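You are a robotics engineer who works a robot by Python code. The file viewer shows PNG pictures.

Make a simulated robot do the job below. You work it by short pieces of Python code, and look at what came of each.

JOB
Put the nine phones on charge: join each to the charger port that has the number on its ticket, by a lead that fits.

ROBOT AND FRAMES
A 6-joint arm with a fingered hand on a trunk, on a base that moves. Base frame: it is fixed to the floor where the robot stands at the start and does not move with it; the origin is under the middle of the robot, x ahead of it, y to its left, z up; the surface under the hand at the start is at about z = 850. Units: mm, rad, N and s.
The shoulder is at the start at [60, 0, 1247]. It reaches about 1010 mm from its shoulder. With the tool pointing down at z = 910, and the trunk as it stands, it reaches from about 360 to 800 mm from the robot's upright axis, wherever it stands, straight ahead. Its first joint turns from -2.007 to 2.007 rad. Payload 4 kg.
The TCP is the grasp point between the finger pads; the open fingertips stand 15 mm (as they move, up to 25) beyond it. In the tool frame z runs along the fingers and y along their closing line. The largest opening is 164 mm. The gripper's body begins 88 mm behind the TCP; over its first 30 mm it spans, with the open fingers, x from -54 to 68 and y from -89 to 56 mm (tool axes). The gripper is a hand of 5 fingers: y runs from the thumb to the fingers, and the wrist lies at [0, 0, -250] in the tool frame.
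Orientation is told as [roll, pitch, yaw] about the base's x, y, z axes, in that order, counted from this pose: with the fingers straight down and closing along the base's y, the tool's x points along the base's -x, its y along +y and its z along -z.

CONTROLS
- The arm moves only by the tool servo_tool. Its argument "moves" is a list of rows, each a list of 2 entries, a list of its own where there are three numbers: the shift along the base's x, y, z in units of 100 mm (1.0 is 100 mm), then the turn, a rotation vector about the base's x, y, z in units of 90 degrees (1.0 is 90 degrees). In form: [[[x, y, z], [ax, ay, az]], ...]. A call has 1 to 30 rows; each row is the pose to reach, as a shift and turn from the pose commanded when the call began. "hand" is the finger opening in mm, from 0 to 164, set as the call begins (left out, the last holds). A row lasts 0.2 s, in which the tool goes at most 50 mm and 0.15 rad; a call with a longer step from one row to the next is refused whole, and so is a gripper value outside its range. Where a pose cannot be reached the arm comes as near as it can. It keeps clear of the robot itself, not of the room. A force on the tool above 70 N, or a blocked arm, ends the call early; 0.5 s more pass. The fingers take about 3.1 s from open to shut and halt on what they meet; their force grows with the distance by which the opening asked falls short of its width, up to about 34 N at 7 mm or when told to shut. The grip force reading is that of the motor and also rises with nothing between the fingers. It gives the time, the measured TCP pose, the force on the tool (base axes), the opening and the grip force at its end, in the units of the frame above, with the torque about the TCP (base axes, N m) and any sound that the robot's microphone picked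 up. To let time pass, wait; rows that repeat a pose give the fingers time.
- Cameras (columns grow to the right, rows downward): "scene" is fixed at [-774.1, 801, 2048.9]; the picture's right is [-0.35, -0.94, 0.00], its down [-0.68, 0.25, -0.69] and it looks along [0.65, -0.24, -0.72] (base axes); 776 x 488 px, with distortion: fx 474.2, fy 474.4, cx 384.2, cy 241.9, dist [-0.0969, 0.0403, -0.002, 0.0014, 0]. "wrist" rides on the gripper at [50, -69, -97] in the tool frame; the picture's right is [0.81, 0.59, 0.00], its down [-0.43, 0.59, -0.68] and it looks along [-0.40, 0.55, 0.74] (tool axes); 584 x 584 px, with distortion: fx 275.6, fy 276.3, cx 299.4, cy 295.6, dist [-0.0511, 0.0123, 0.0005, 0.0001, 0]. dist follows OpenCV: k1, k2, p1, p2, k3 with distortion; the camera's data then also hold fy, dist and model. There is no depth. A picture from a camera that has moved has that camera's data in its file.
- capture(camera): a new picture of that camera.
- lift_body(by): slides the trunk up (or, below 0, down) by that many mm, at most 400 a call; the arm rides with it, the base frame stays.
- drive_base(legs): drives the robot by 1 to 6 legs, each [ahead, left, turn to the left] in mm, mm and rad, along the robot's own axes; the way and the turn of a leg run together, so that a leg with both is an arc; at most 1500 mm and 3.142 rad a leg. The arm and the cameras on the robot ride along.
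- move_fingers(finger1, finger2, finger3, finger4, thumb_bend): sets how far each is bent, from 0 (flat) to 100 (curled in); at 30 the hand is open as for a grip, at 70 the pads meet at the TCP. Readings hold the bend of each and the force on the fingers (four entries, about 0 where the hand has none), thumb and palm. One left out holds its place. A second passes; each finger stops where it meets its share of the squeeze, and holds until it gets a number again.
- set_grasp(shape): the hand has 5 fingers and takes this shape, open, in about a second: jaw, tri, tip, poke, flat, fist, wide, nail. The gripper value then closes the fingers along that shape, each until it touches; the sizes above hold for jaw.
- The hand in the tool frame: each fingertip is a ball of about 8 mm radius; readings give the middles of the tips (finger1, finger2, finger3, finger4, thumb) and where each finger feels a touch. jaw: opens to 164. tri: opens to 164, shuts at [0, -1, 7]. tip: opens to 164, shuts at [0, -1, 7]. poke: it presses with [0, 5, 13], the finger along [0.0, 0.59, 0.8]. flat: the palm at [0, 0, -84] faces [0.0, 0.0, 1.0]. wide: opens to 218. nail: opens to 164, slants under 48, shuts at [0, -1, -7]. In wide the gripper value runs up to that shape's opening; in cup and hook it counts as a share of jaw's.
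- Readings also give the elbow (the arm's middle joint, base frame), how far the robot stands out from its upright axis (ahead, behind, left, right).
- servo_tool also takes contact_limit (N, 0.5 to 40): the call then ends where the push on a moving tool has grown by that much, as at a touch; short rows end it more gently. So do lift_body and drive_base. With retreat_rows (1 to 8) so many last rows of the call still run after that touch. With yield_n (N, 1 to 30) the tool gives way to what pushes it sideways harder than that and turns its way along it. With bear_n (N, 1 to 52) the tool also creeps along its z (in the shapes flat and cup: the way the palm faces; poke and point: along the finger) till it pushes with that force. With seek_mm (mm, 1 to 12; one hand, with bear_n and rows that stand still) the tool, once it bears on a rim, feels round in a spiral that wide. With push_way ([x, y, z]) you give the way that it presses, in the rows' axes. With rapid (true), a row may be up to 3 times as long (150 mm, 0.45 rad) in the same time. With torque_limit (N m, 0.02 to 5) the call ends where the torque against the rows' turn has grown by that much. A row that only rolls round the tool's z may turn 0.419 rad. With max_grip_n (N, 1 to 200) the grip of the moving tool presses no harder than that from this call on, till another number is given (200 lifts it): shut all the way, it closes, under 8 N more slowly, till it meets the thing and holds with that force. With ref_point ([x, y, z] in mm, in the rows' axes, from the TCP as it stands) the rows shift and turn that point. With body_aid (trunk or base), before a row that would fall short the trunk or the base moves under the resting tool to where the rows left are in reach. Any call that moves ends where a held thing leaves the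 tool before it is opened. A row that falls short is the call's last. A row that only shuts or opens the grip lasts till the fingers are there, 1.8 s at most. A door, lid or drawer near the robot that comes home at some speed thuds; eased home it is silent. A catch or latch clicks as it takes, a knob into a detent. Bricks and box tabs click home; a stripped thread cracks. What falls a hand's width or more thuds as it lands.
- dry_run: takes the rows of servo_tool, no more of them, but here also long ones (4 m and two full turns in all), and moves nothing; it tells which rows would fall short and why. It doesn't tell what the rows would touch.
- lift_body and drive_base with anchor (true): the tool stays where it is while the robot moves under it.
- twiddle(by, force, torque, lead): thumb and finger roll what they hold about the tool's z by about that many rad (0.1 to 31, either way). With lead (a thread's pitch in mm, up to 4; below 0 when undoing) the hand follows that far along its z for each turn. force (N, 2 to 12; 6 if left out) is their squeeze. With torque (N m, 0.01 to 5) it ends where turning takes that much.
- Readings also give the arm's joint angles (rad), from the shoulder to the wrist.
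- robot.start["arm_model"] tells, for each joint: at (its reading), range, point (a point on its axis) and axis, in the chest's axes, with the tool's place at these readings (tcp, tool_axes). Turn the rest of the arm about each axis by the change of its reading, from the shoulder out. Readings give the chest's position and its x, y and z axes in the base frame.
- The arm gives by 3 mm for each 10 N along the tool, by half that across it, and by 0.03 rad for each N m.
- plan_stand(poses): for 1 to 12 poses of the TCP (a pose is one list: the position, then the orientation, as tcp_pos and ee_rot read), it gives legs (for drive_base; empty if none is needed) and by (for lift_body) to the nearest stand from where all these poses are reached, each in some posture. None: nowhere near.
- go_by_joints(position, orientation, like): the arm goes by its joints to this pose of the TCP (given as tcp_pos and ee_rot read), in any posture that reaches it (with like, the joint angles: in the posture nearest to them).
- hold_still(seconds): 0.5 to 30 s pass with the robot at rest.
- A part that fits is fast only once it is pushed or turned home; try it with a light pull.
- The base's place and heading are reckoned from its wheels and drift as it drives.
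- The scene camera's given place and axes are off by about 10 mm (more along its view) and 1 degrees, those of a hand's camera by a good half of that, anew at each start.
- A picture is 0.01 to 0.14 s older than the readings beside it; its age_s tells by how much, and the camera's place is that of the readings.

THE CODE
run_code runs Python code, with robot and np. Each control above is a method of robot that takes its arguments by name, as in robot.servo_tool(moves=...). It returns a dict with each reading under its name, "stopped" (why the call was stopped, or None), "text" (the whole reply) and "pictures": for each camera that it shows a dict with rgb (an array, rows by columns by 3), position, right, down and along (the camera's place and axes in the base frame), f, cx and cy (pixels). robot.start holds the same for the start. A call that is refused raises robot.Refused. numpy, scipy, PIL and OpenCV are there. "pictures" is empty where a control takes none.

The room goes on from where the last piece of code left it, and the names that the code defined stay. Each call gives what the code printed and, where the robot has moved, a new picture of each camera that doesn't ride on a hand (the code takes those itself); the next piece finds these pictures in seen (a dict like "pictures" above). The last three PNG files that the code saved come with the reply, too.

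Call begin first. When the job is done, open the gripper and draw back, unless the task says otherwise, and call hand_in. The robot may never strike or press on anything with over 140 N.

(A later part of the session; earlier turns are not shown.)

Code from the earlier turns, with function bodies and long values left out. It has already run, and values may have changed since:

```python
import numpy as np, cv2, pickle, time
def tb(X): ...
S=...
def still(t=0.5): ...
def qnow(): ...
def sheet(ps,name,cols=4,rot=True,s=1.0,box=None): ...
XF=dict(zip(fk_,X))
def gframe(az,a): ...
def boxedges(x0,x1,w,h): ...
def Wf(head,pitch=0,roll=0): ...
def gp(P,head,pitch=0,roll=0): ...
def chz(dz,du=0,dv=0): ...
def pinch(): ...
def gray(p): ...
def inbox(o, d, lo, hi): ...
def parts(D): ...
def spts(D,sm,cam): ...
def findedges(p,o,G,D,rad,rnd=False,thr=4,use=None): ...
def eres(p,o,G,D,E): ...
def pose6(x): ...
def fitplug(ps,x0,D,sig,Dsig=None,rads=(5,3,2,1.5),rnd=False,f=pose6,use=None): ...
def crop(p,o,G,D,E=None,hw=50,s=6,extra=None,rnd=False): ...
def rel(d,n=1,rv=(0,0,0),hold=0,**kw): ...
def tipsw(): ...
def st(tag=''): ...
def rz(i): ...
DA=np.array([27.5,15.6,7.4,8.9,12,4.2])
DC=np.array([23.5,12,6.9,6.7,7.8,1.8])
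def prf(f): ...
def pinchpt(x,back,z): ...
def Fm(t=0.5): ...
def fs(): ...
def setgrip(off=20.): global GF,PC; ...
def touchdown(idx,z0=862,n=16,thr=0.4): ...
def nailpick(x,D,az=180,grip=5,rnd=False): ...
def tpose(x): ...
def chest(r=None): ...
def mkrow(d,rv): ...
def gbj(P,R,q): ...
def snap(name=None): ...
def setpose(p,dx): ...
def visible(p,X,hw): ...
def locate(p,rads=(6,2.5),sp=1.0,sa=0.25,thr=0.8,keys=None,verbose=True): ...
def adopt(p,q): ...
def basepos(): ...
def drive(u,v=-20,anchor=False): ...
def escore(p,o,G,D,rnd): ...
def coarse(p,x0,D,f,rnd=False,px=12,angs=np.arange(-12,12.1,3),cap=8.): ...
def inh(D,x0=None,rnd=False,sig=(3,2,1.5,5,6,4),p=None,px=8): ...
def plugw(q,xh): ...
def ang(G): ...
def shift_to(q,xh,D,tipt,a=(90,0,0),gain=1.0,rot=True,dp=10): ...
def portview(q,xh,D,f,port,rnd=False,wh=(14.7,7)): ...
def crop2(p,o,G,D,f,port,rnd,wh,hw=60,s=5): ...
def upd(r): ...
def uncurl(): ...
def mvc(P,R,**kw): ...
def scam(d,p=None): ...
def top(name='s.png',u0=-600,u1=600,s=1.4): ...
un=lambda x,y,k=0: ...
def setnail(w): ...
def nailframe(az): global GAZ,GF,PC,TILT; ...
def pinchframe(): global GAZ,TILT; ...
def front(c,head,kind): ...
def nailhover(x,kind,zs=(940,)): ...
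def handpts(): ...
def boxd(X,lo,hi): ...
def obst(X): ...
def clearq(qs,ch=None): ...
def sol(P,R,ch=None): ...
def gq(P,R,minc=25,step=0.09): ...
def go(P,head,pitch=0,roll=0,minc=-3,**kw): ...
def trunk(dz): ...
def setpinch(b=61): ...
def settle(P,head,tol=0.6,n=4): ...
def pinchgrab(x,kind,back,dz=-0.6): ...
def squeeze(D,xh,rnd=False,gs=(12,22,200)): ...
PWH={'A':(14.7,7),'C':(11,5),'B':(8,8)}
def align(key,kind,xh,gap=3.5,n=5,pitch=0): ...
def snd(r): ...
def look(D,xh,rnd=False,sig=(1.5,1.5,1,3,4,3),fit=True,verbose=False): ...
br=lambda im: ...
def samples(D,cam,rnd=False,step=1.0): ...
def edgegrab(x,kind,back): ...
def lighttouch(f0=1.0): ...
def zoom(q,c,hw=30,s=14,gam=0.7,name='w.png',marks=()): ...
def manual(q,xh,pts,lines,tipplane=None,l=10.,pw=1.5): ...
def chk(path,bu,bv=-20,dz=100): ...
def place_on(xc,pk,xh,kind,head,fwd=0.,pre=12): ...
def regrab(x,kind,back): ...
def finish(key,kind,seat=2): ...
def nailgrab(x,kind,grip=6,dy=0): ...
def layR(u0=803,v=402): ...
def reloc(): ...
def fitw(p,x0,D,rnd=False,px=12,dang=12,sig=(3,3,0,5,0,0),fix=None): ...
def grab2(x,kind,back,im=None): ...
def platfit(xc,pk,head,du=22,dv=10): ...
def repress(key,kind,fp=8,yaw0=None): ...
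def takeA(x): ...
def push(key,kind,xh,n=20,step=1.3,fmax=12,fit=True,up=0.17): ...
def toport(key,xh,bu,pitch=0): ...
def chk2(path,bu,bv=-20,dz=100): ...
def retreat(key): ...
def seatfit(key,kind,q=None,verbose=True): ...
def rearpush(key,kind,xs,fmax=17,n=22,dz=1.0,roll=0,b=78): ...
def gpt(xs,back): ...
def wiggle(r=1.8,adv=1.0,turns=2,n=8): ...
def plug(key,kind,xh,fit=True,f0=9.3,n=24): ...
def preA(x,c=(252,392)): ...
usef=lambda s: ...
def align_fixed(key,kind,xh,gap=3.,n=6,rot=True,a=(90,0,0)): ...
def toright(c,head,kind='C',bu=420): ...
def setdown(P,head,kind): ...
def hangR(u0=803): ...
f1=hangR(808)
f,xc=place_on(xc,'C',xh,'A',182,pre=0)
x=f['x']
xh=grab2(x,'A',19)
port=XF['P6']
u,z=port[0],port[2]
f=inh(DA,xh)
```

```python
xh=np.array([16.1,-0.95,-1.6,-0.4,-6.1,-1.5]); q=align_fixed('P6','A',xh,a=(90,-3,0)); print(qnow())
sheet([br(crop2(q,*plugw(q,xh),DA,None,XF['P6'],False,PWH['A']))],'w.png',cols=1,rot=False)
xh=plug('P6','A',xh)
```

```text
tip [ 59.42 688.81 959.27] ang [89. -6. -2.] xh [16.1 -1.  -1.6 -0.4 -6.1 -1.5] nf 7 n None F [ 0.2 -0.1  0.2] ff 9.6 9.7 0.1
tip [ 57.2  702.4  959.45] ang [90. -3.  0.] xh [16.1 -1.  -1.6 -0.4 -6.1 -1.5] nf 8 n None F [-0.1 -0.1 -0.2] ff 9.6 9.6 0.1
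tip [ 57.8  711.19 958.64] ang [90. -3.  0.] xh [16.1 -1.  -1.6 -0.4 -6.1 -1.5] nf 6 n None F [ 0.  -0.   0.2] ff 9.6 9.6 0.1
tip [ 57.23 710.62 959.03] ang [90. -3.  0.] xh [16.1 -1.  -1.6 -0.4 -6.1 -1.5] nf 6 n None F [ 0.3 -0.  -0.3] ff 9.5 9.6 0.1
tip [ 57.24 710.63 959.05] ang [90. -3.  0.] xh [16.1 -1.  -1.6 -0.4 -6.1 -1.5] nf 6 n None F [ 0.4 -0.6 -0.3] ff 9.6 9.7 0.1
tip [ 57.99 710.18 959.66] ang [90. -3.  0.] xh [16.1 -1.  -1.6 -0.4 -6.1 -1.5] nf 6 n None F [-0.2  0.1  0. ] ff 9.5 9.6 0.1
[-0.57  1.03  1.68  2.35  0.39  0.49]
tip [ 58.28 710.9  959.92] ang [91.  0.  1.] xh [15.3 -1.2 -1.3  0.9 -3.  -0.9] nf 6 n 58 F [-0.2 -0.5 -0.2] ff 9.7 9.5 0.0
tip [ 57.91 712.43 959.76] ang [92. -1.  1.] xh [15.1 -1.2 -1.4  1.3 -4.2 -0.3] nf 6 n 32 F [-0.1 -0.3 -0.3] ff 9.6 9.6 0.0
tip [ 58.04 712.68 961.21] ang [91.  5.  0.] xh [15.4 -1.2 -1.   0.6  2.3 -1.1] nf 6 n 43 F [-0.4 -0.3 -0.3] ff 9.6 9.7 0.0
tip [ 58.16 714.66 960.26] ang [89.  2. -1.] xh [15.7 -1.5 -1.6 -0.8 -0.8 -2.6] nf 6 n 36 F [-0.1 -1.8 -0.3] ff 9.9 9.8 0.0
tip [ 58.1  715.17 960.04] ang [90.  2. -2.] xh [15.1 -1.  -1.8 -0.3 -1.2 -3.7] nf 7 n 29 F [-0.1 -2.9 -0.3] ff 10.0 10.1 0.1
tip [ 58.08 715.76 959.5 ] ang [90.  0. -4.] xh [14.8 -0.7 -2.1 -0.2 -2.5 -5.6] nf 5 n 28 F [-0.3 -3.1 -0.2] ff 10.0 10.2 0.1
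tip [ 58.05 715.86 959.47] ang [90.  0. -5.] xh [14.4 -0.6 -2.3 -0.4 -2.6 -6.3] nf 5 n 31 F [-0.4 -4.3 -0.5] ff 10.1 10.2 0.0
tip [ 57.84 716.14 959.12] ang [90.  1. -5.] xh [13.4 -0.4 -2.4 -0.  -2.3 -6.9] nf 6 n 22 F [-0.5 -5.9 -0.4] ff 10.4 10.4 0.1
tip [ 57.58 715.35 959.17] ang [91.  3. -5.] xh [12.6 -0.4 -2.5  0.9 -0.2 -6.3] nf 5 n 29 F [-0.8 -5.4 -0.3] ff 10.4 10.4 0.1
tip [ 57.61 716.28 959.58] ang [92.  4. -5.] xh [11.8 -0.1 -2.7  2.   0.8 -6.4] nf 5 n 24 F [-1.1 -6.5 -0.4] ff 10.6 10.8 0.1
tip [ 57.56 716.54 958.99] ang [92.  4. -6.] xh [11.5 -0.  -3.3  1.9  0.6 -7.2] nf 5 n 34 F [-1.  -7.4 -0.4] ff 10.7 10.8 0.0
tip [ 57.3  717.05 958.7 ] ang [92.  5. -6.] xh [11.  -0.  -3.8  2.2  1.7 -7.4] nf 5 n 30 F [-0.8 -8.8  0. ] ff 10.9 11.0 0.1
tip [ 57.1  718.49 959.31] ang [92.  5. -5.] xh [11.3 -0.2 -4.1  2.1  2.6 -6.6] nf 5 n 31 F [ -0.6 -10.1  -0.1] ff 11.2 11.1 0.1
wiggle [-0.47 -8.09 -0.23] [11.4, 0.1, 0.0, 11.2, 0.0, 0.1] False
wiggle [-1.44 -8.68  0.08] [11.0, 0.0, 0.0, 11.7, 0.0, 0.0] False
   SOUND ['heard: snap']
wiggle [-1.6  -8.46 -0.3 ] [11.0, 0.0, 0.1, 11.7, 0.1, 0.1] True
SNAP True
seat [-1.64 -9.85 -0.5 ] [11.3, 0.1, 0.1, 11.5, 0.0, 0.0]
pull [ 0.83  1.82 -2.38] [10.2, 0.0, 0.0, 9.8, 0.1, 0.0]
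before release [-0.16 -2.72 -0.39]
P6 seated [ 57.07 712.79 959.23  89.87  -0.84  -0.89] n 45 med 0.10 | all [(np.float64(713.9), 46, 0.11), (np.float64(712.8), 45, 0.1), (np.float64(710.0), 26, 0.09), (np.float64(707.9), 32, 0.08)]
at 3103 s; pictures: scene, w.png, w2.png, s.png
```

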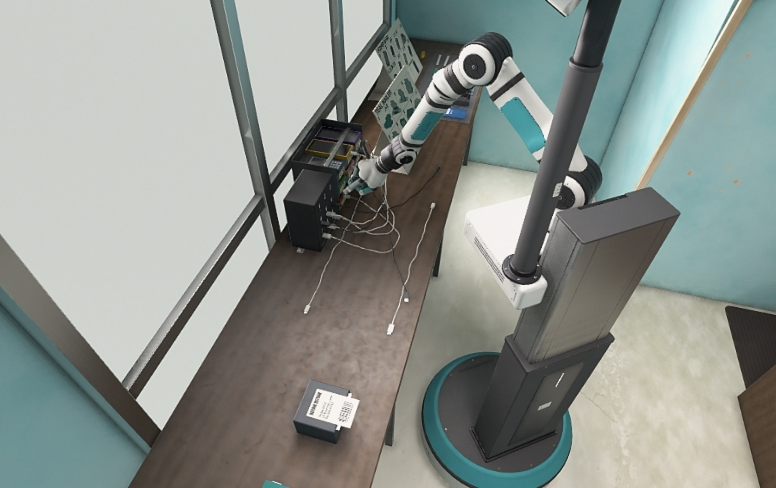

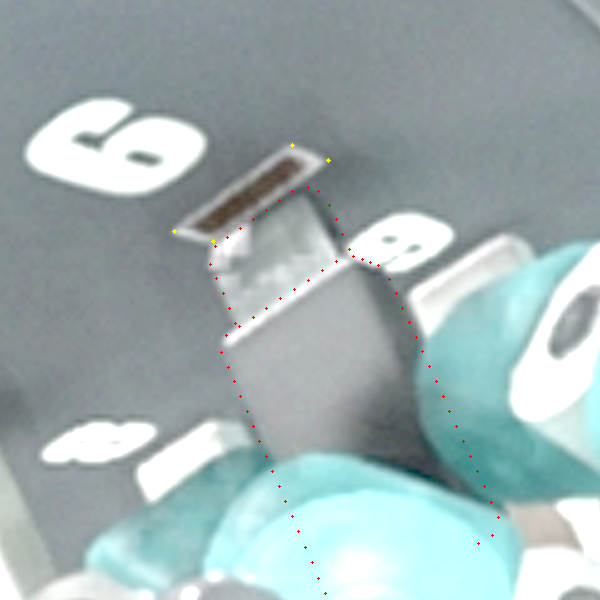

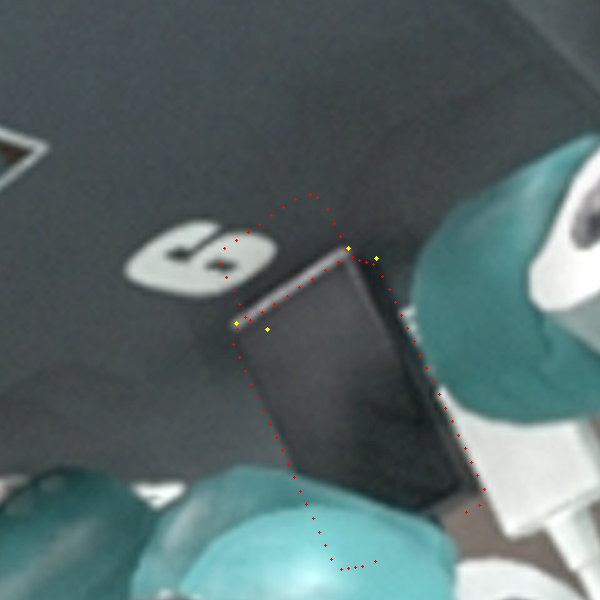

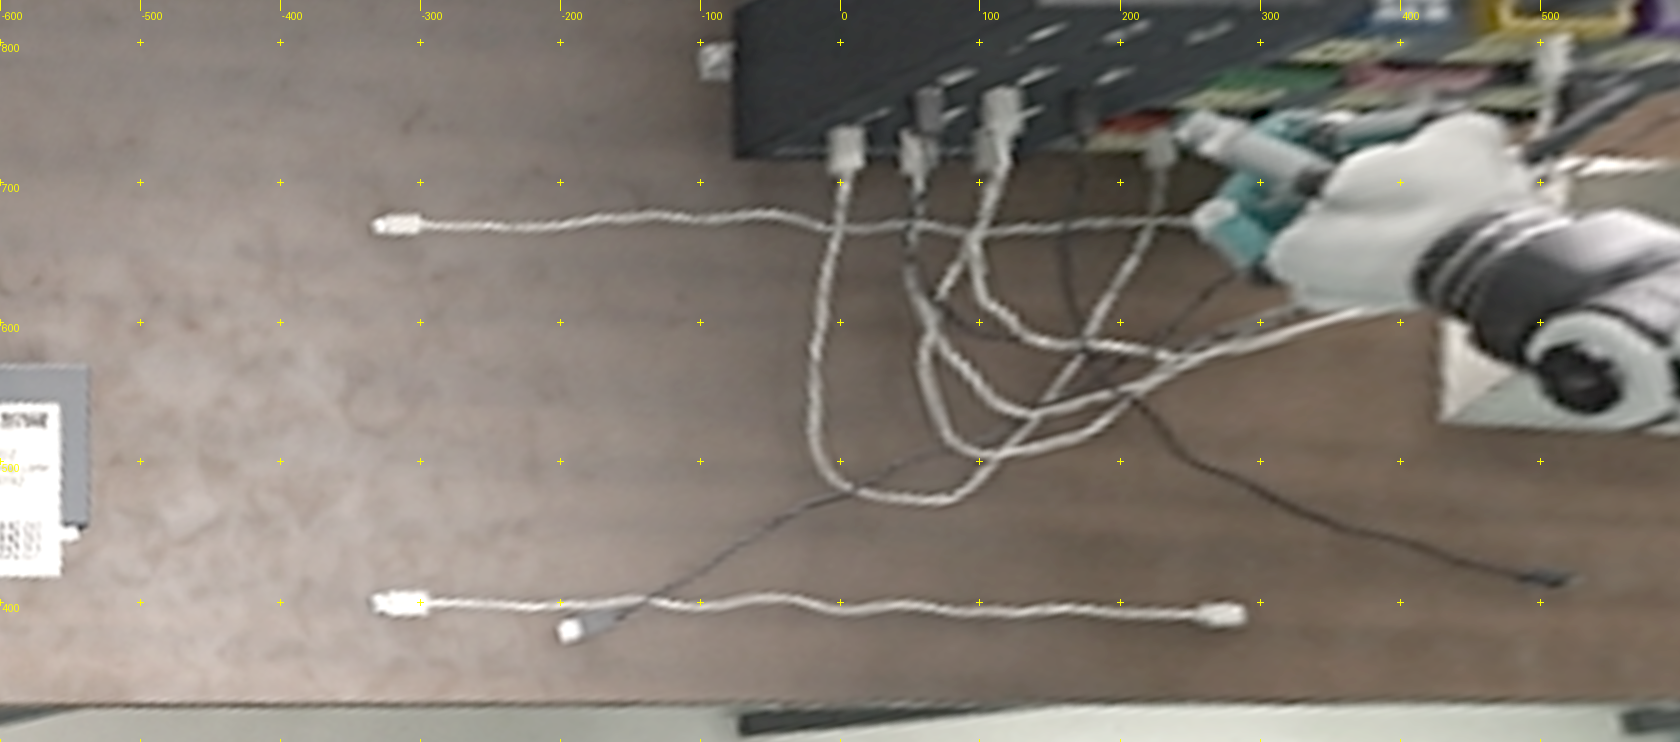

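```python
go((57,560,1100),90); setnail(12.4); nailframe(180)
gq(*gp((-250,560,1100),170)); drive(-110); trunk(30); print(pinch(),qnow())
x=front((-317,667),180,'C'); go((-325,665,960),176); go((-328,665,905),176); still(); f=fitw(snap(),x,DC,px=16,dang=6); x=f['x']; print(qnow(),tipsw()[[0,3]])
sheet([f['im']],'w2.png',cols=1,rot=False); assert f['med']<0.2 and f['n']>45
xh,ims=nailgrab(x,'C',grip=8,dy=-3)
go((-340,660,950),176,dp=15)
for P in [(-420,640,1030),(-450,620,1150)]:
    go(P,176,dp=12); still(); print(pinch(),Fm(),S.r['finger forces'])
top()
```

```text
base (array([-111.77,  -19.77,    0.  ]), np.float64(0.004513118758665863)) None
[-185.89  560.27 1098.6 ] [-1.16  0.53  1.7   0.01  0.91 -2.75]
fit [-327.01  666.7   854.4   181.16    0.      0.  ] n 81 med 0.17 sc 0.96
[-1.33  1.24  0.95 -0.    0.95 -2.68] [[-214.7   691.71  906.1 ]
 [-438.51  708.14  908.3 ]]
fit [-325.88  666.74  854.4   180.55    0.      0.  ] n 44 med 0.12 sc 0.58
f1,f4 [[-200.0, 697.0, 866.0], [-425.0, 707.0, 869.0]]
down [-314.64  666.37  857.  ] [0.1, 0.4, 0.2, 0.1, 0.6, 0.0]
grip 12.4 [1.6, 3.2, 3.3, 2.4, 6.5, 0.0]
up 12.4 [0.0, 3.3, 3.6, 0.0, 6.9, 0.0] None
x [10.97  1.24 -2.54  2.3  -0.94 -3.73] sd [0.44 0.44 0.64 0.76 1.11 2.3 ] n 29 med 0.08
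[-421.83  639.57 1028.6 ] [-0.07  0.39 -0.02] [0.1, 3.5, 3.5, 0.1, 7.3, 0.1]
[-448.55  620.72 1151.3 ] [ 0.36 -0.37 -0.53] [0.1, 3.5, 3.6, 0.0, 7.4, 0.0]
at 3157 s; pictures: scene, w2.png, w.png, s.png
```

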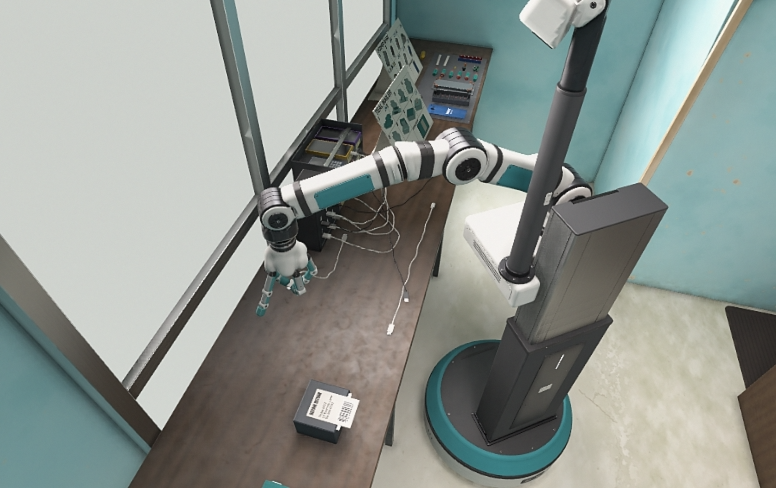

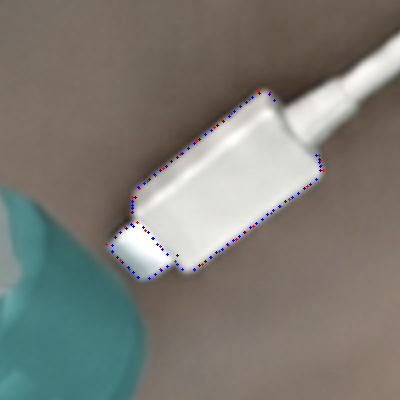

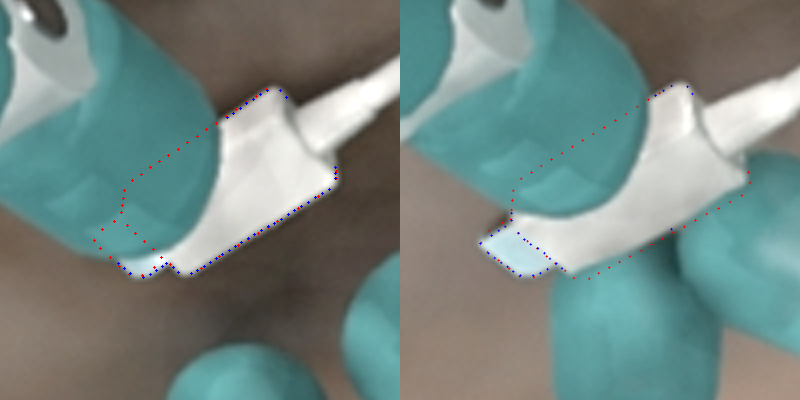

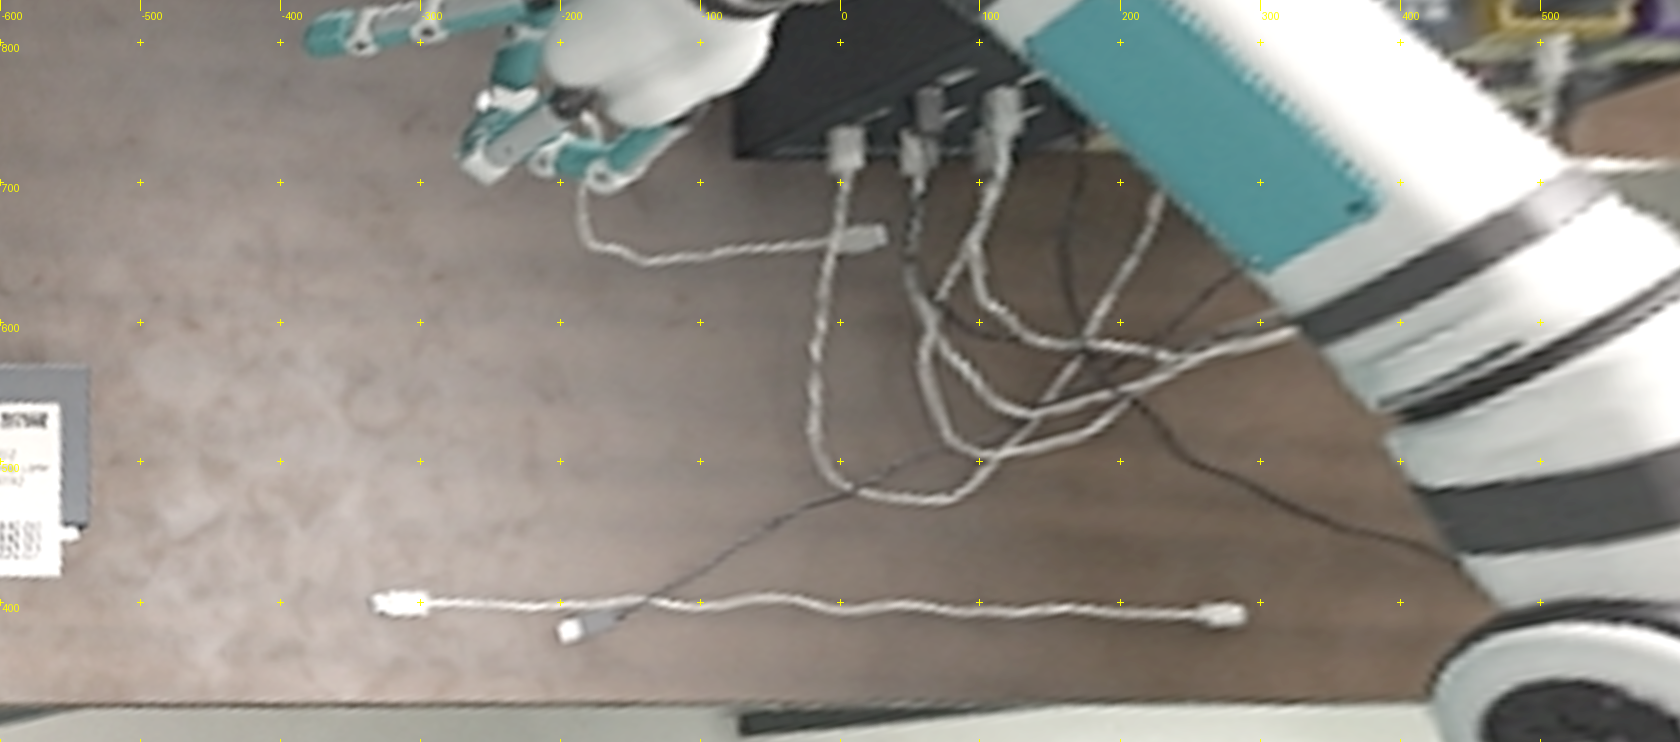

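```python
import inspect
still(); print(pinch(),S.r['finger forces'],S.r['grip_width'],S.r['chest position'],basepos()[0],qnow())
upd(robot.lift_body(by=float(1246+205-S.r['chest position'][2]))); print(pinch(),S.r['finger forces'],tb(S.r['wrist_force']))
top('s.png',-700,500,1.3)
```

```text
[-448.55  620.72 1151.4 ] [0.0, 3.4, 3.5, 0.1, 7.4, 0.0] 87.2 [-94.0, 73.9, 1274.4] [-111.84  -19.7     0.  ] [-1.51  0.96  0.83  0.    1.35 -2.51]
[-448.06  620.5  1327.1 ] [0.1, 3.5, 3.6, 0.1, 7.2, 0.0] [ 0.4  -0.21  0.3 ]
at 3160 s; pictures: scene, s.png
```

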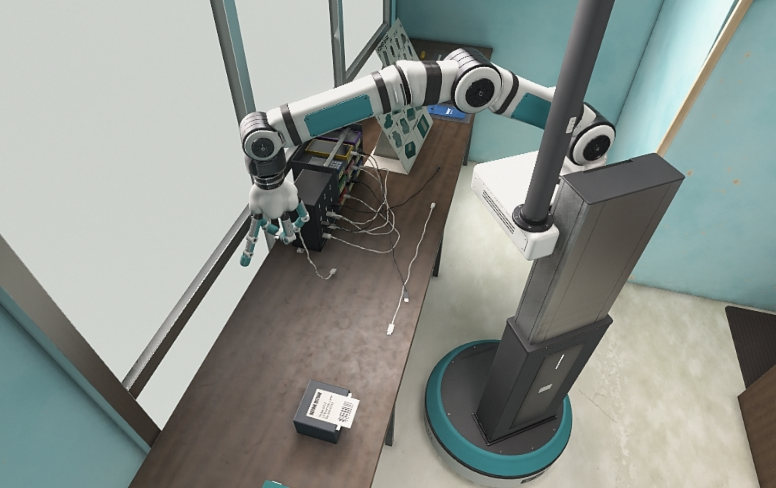

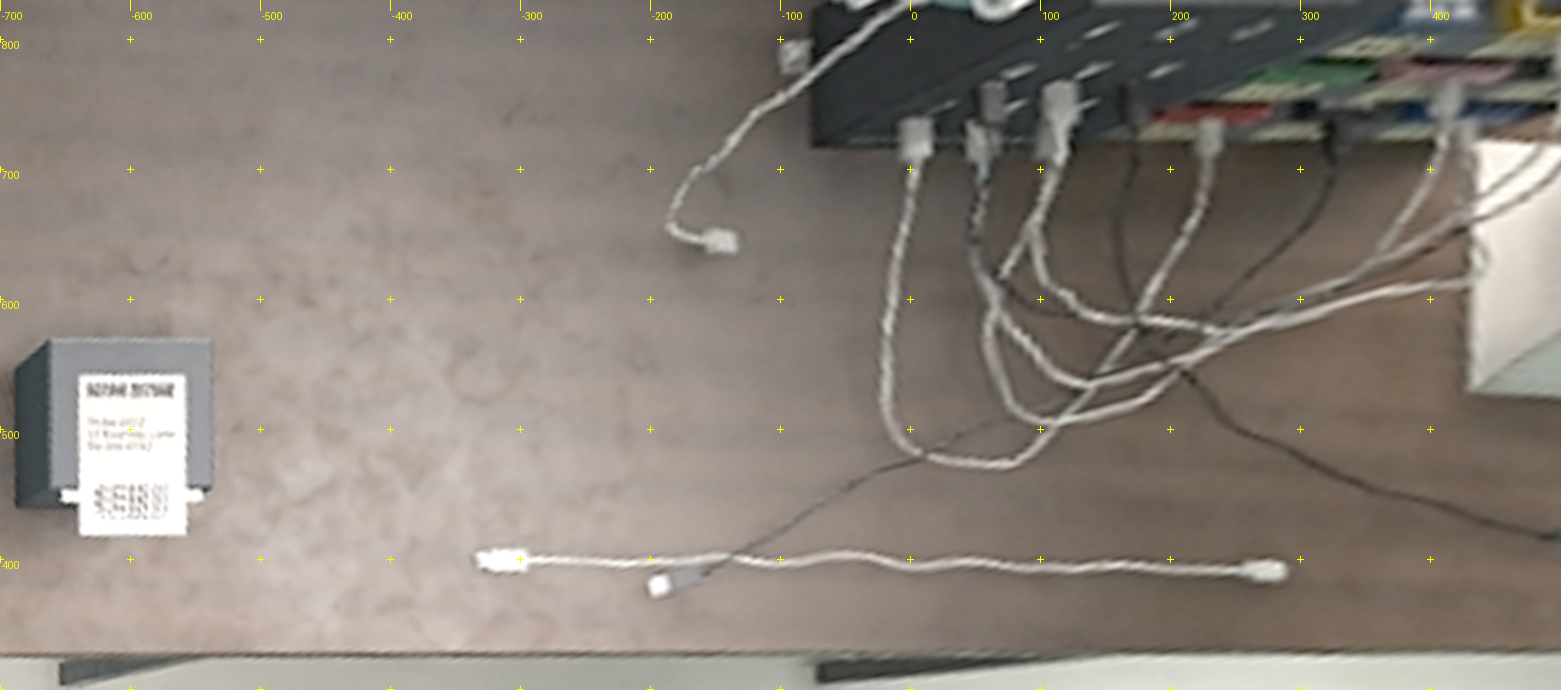

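```python
go((-400,560,1400),176,dp=14); go((-350,480,1467),176,dp=14); print(pinch(),qnow(),S.r['finger forces'])
for h in (140,100,60,25,0):
    go((-350,465,1467),h,da=0.06)
still(2); print(pinch(),qnow(),S.r['finger forces'])
top('s.png',-700,500,1.3)
```

```text
[-349.93  480.18 1466.9 ] [-1.5   0.3   1.53  0.    1.31 -2.52] [0.0, 3.4, 3.6, 0.0, 7.4, 0.0]
[-350.24  463.34 1467.4 ] [-1.51  0.27  1.56  0.    1.31  0.56] [0.0, 3.5, 3.7, 0.1, 7.2, 0.0]
at 3179 s; pictures: scene, s.png
```

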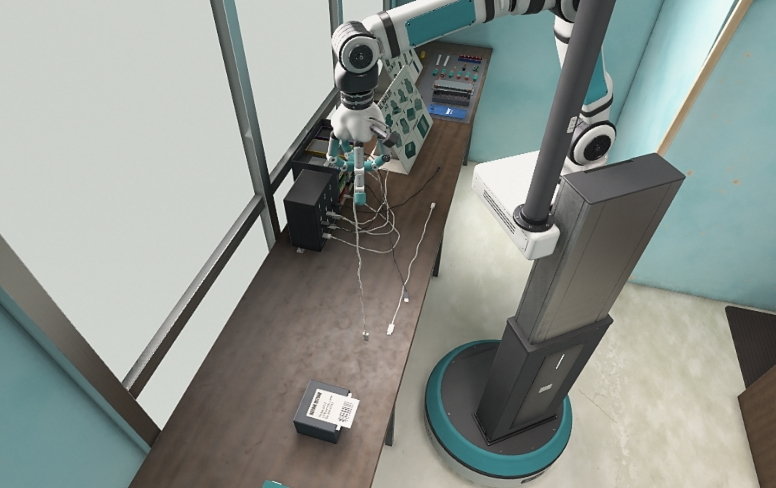

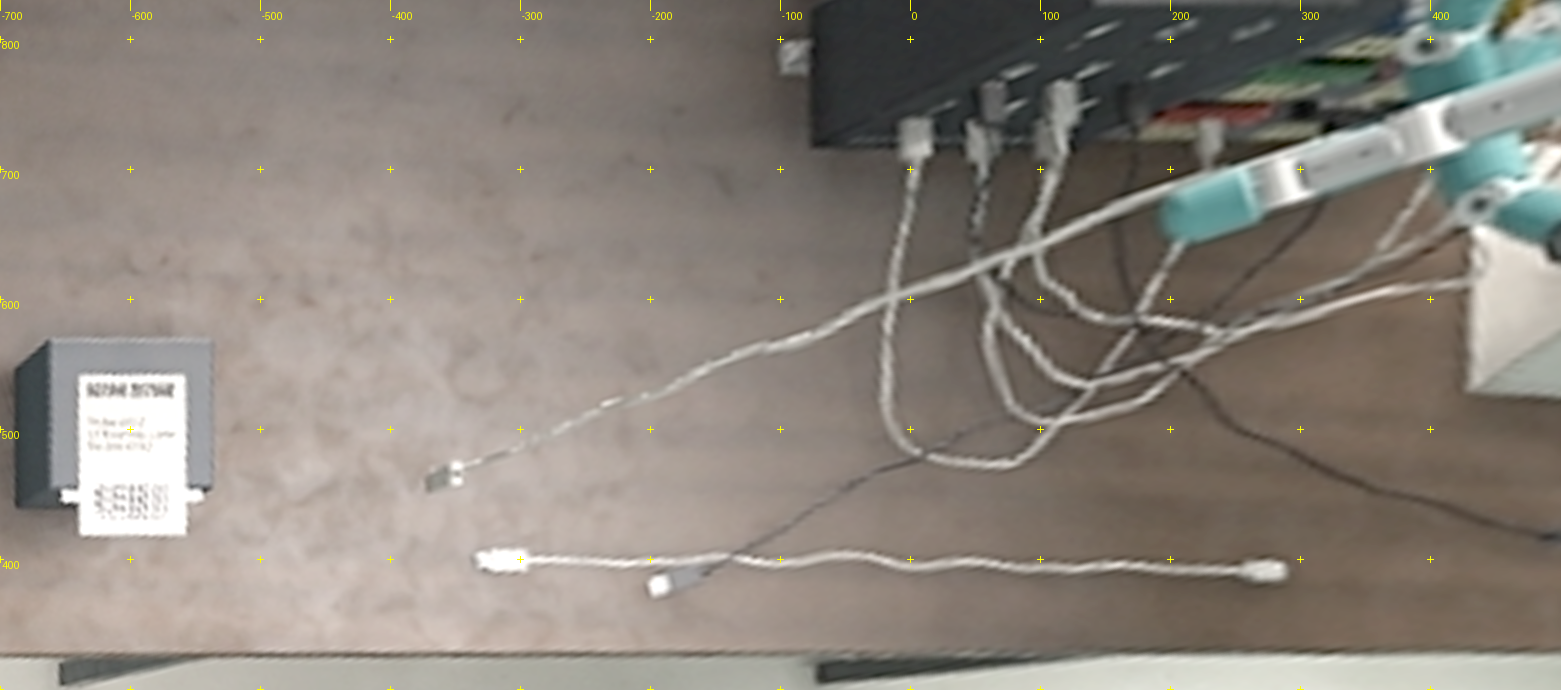

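```python
u0=-335
go((u0,455,1467),0,dp=6); still(2)
for P in [(u0+2,455,1425),(u0+55,450,1335),(u0+170,440,1195),(u0+330,425,1030),(u0+440,412,940),(u0+520,402,900)]: go(P,0,dp=14)
print(pinch(),qnow(),S.r['finger forces'],Fm())
trunk(100); top('s.png',-700,500,1.3)
```

```text
[182.66 400.46 900.11] [-0.38  1.22  1.73 -0.02  0.18 -0.55] [0.0, 3.6, 3.4, 0.1, 6.8, 0.0] [-0.08  0.06 -0.13]
at 3201 s; pictures: scene, s.png
```

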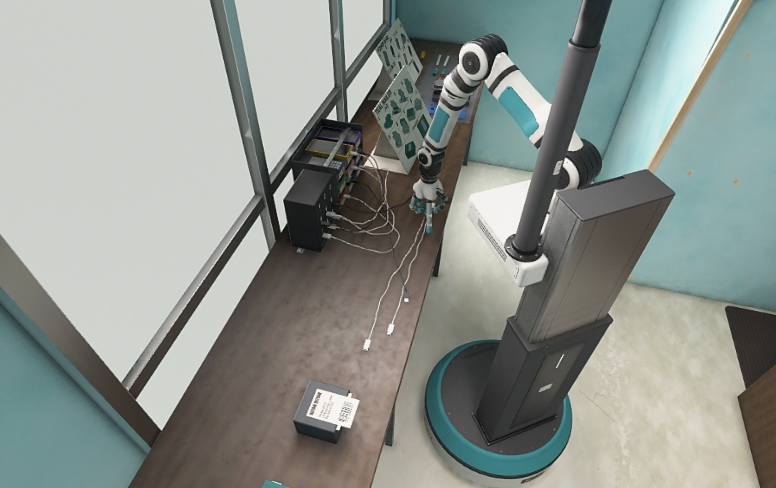

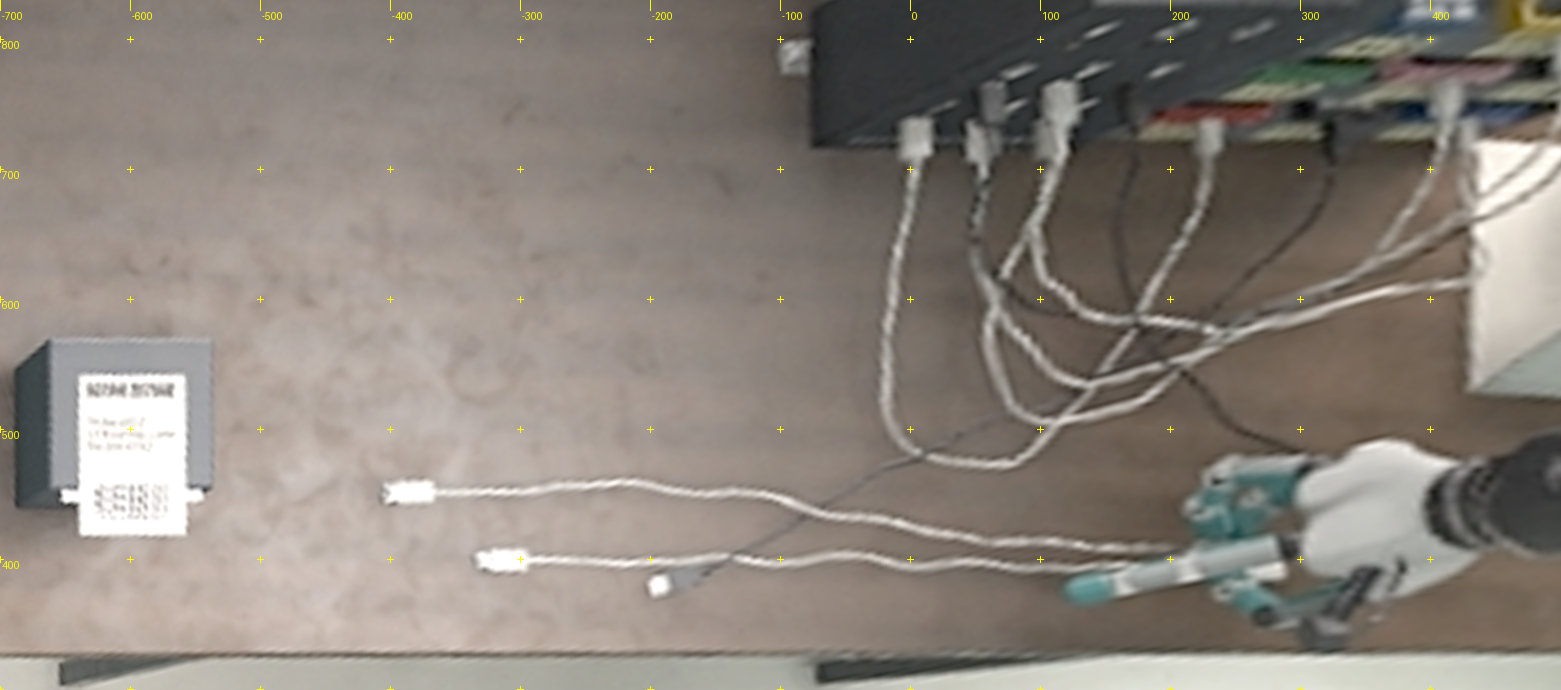

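```python
print(qnow())
f0=inh(DC,[11,0.5,-2.5,0,0,0],px=5)
f1=platfit(np.array([278,391,854.4,0,0,0]),'C',0,du=18,dv=6); print(qnow())
sheet([cv2.resize(i,(500,500)) for i in (f0['im'],f1['im'])],'w.png',cols=2,rot=False)
```

```text
[-0.38  0.96  1.91 -0.01  0.28 -0.56]
x [11.05  1.29 -3.01  2.61  1.94 -1.83] sd [0.77 0.81 1.1  1.27 1.22 2.38] n 26 med 0.19
fit [277.33 391.57 854.4    0.11   0.     0.  ] n 80 med 0.19 sc 0.96
[-0.21  1.02  1.71  0.02  0.41 -0.76]
at 3203 s; pictures: scene, w.png
```

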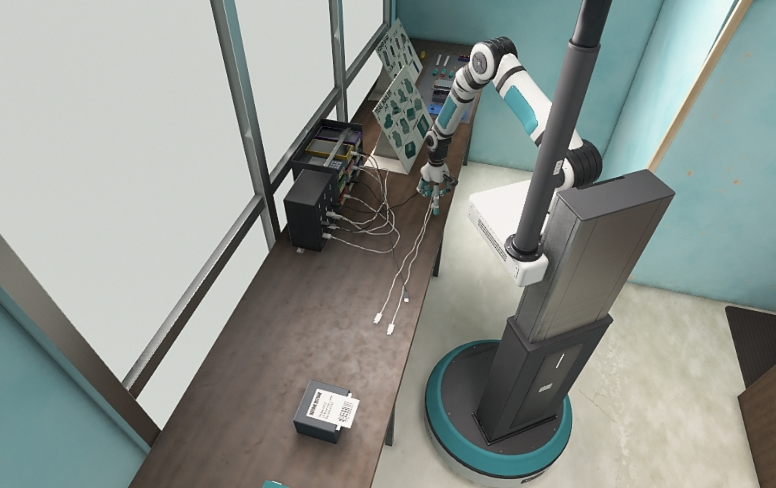

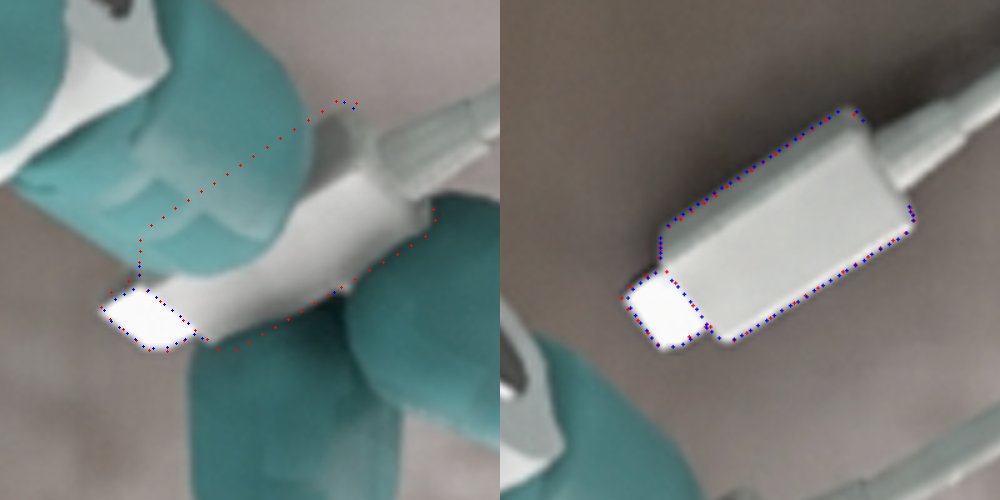

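```python
f,xc=place_on(f1['x'],'C',[11.3,0.6,-3,0,0,0],'C',-1,pre=0)
sheet([cv2.resize(f['im'],(600,600))],'w.png',cols=1,rot=False); xP=f['x']; top('s.png',-700,500,1.3)
```

```text
fit [277.43 390.88 854.4   -1.09   0.     0.  ] n 33 med 0.10 sc 0.48
placed at [265.15 390.45 864.11] want z 864.3000000000001 True
fit [276.66 390.37 861.62  -4.75   0.36   0.73] n 34 med 0.05 sc 0.40
at 3212 s; pictures: scene, w.png, s.png
```

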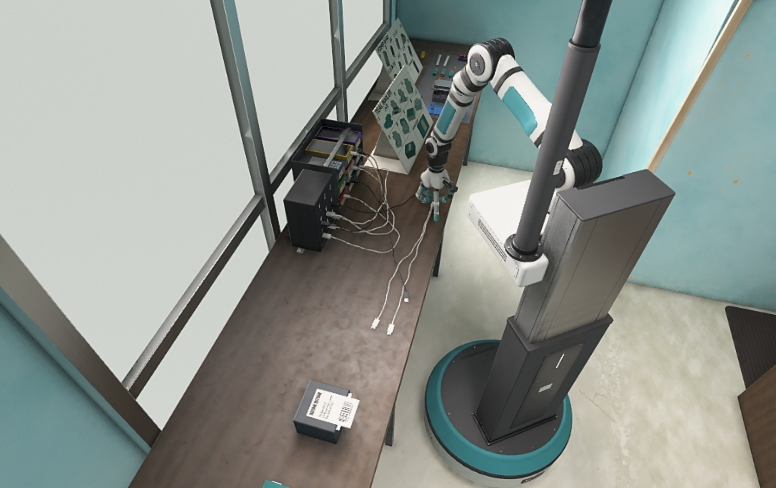

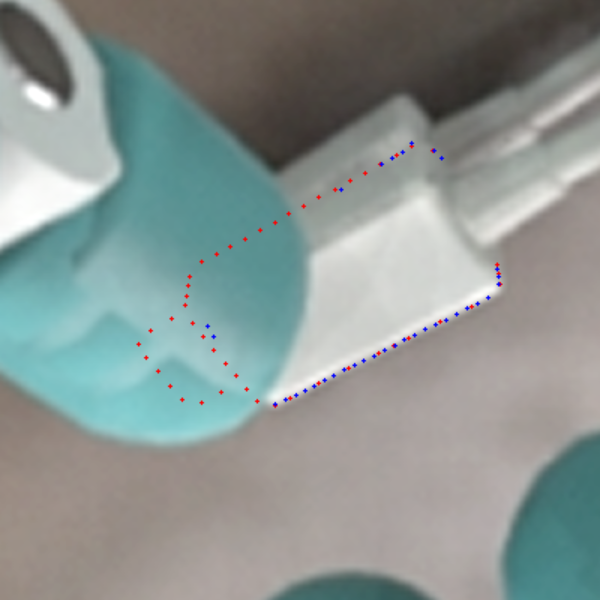

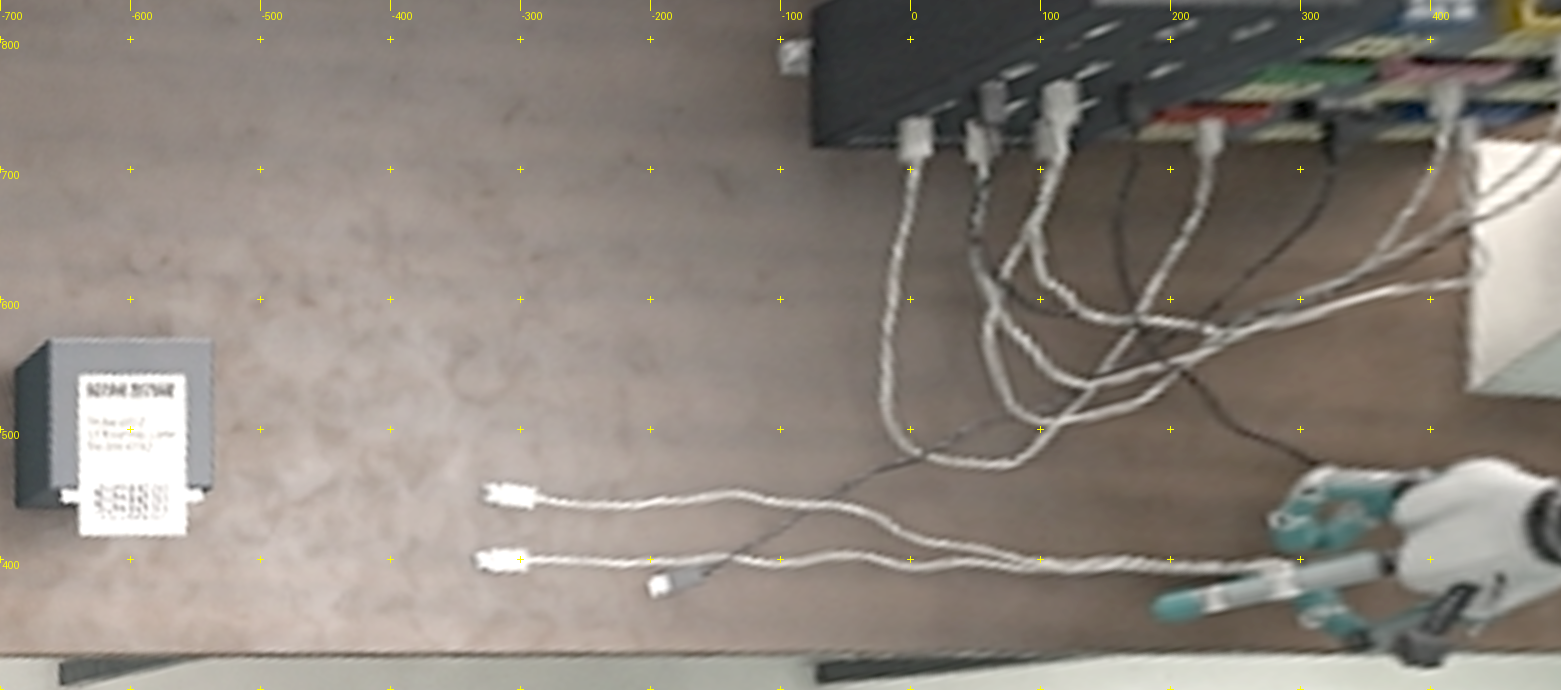

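```python
rel((0,0,110),4); setpinch()
port=XF['F3']; print(port)
for bu in (330,360,390,420):
    print(bu,chk([((258,391,950),-3),((258,391,862),-3),((258,391,1000),-3),((230,470,1050),40),((180,560,1050),80),((174,620,1000),90),((174,692,968),90)],bu))
```

```text
[61.0, 80.0, 90.0, 61.0, 100.0]
[173.74 713.76 968.05]
330 ({'margin': 0.33, 'step': 0.1, 'end': array([-1.33,  1.02,  1.61, -2.13,  0.29, -0.7 ])}, 27.0, array([-1.59,  0.98,  1.83, -0.65,  0.95, -0.32]), array([-1.33,  1.02,  1.61, -2.13,  0.29, -0.7 ]))
360 ({'margin': 0.28, 'step': 0.09, 'end': array([-1.38,  1.04,  1.57, -1.97,  0.3 , -0.82])}, 27.0, array([-1.63,  1.  ,  1.76, -0.6 ,  0.99, -0.33]), array([-1.38,  1.04,  1.57, -1.97,  0.3 , -0.82]))
390 ({'margin': 0.23, 'step': 0.08, 'end': array([-1.42,  1.07,  1.51, -1.81,  0.31, -0.94])}, 27.0, array([-1.68,  1.03,  1.69, -0.56,  1.04, -0.34]), array([-1.42,  1.07,  1.51, -1.81,  0.31, -0.94]))
420 ({'margin': 0.19, 'step': 0.08, 'end': array([-1.47,  1.09,  1.45, -1.66,  0.33, -1.06])}, 27.0, array([-1.72,  1.06,  1.62, -0.51,  1.08, -0.35]), array([-1.47,  1.09,  1.45, -1.66,  0.33, -1.06]))
at 3225 s; pictures: scene
```

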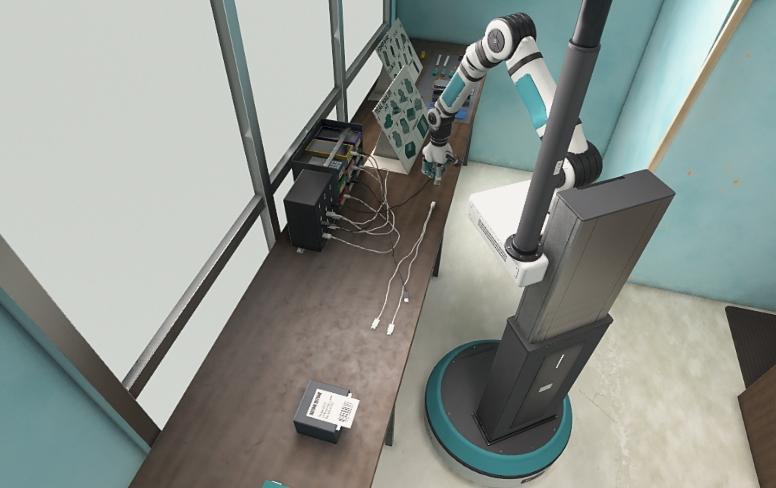

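```python
gq(*gp((150,430,1100),30)); gq(*gp((basepos()[0][0]-140,510,1120),70)); drive(390)
gq(*gp((200,590,1110),90)); reloc(); go((200,620,1100),90); reloc(); go((220,530,1130),90); print(basepos()[0],qnow())
x=xP.copy(); x[2]=861.7; x[4:]=0
gq(*gp(pinchpt(x,19,950),x[3])); print(qnow())
go(pinchpt(x,19,900),x[3]); still(); f=fitw(snap(),x,DC,px=12,dang=6)
sheet([cv2.resize(f['im'],(600,600))],'w.png',cols=1,rot=False)
```

```text
base (array([391.84, -28.07,   0.  ]), np.float64(-0.00748688124133412)) None
loc ['D1', 'D2', 'P3', 'D3', 'D4', 'D5', 'D6', 'D8', 'D9', 'F6', 'T6', 'F3', 'T3'] d [-0.21  0.78  0.28] [-0.24 -0.2   0.42] res 1.4
frame corr [ 9.74 -6.36  0.  ] 8.58
loc ['D1', 'D2', 'D3', 'D4', 'D5', 'D6', 'D8', 'D9', 'T6', 'F3', 'T3'] d [ 0.14 -0.44  1.4 ] [-0.18 -0.15 -0.03] res 0.8
frame corr [ 9.52 -6.69  0.  ] 8.55
[395.88 -26.5    0.  ] [-1.5   0.41  2.21 -1.88  0.36 -0.81]
[-1.67  1.04  1.68 -0.54  1.04 -0.34]
fit [276.91 389.36 861.7   -3.13   0.     0.  ] n 60 med 0.13 sc 0.74
at 3249 s; pictures: scene, w.png
```

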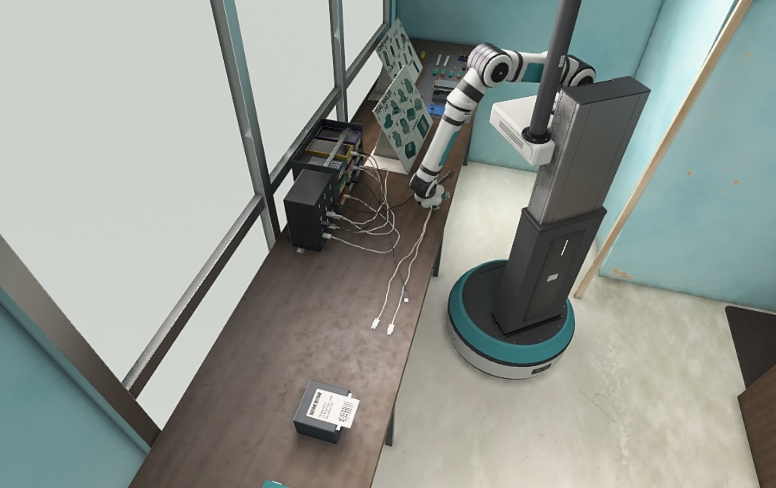

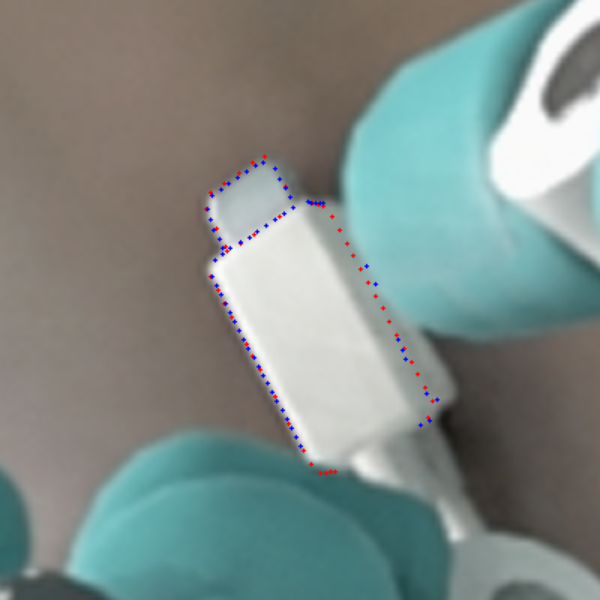

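```python
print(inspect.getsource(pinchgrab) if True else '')
xh=grab2(f['x'],'C',19,f['im'])
```

```text
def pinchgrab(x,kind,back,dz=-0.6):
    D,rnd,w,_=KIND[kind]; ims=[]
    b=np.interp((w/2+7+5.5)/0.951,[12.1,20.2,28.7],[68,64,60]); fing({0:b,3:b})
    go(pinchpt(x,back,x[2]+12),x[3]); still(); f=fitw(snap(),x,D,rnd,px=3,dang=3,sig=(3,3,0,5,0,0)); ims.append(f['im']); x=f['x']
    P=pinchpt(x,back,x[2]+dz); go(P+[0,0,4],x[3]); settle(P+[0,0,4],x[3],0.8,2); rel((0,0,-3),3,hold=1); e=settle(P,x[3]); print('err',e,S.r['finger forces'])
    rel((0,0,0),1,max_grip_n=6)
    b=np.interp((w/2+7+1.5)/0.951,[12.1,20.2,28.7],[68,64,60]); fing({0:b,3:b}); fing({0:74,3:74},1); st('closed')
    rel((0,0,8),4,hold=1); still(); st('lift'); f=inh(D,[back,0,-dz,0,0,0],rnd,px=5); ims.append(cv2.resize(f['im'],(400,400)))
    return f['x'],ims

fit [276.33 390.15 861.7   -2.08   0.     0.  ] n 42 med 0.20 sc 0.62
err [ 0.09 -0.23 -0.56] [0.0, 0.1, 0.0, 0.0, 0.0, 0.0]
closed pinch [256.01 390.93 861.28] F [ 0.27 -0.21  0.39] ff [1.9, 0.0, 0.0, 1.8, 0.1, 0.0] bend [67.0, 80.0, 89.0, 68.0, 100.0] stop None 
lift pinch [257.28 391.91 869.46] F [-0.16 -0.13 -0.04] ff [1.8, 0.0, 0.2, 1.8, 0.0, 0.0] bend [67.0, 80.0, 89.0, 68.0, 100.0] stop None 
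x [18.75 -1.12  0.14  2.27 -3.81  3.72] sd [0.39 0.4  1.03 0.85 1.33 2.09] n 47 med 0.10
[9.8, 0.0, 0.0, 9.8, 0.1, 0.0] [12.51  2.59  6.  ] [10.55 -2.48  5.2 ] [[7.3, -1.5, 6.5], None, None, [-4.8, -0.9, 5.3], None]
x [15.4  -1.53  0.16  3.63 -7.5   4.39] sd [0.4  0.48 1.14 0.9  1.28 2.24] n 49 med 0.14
at 3271 s; pictures: scene, w.png
```

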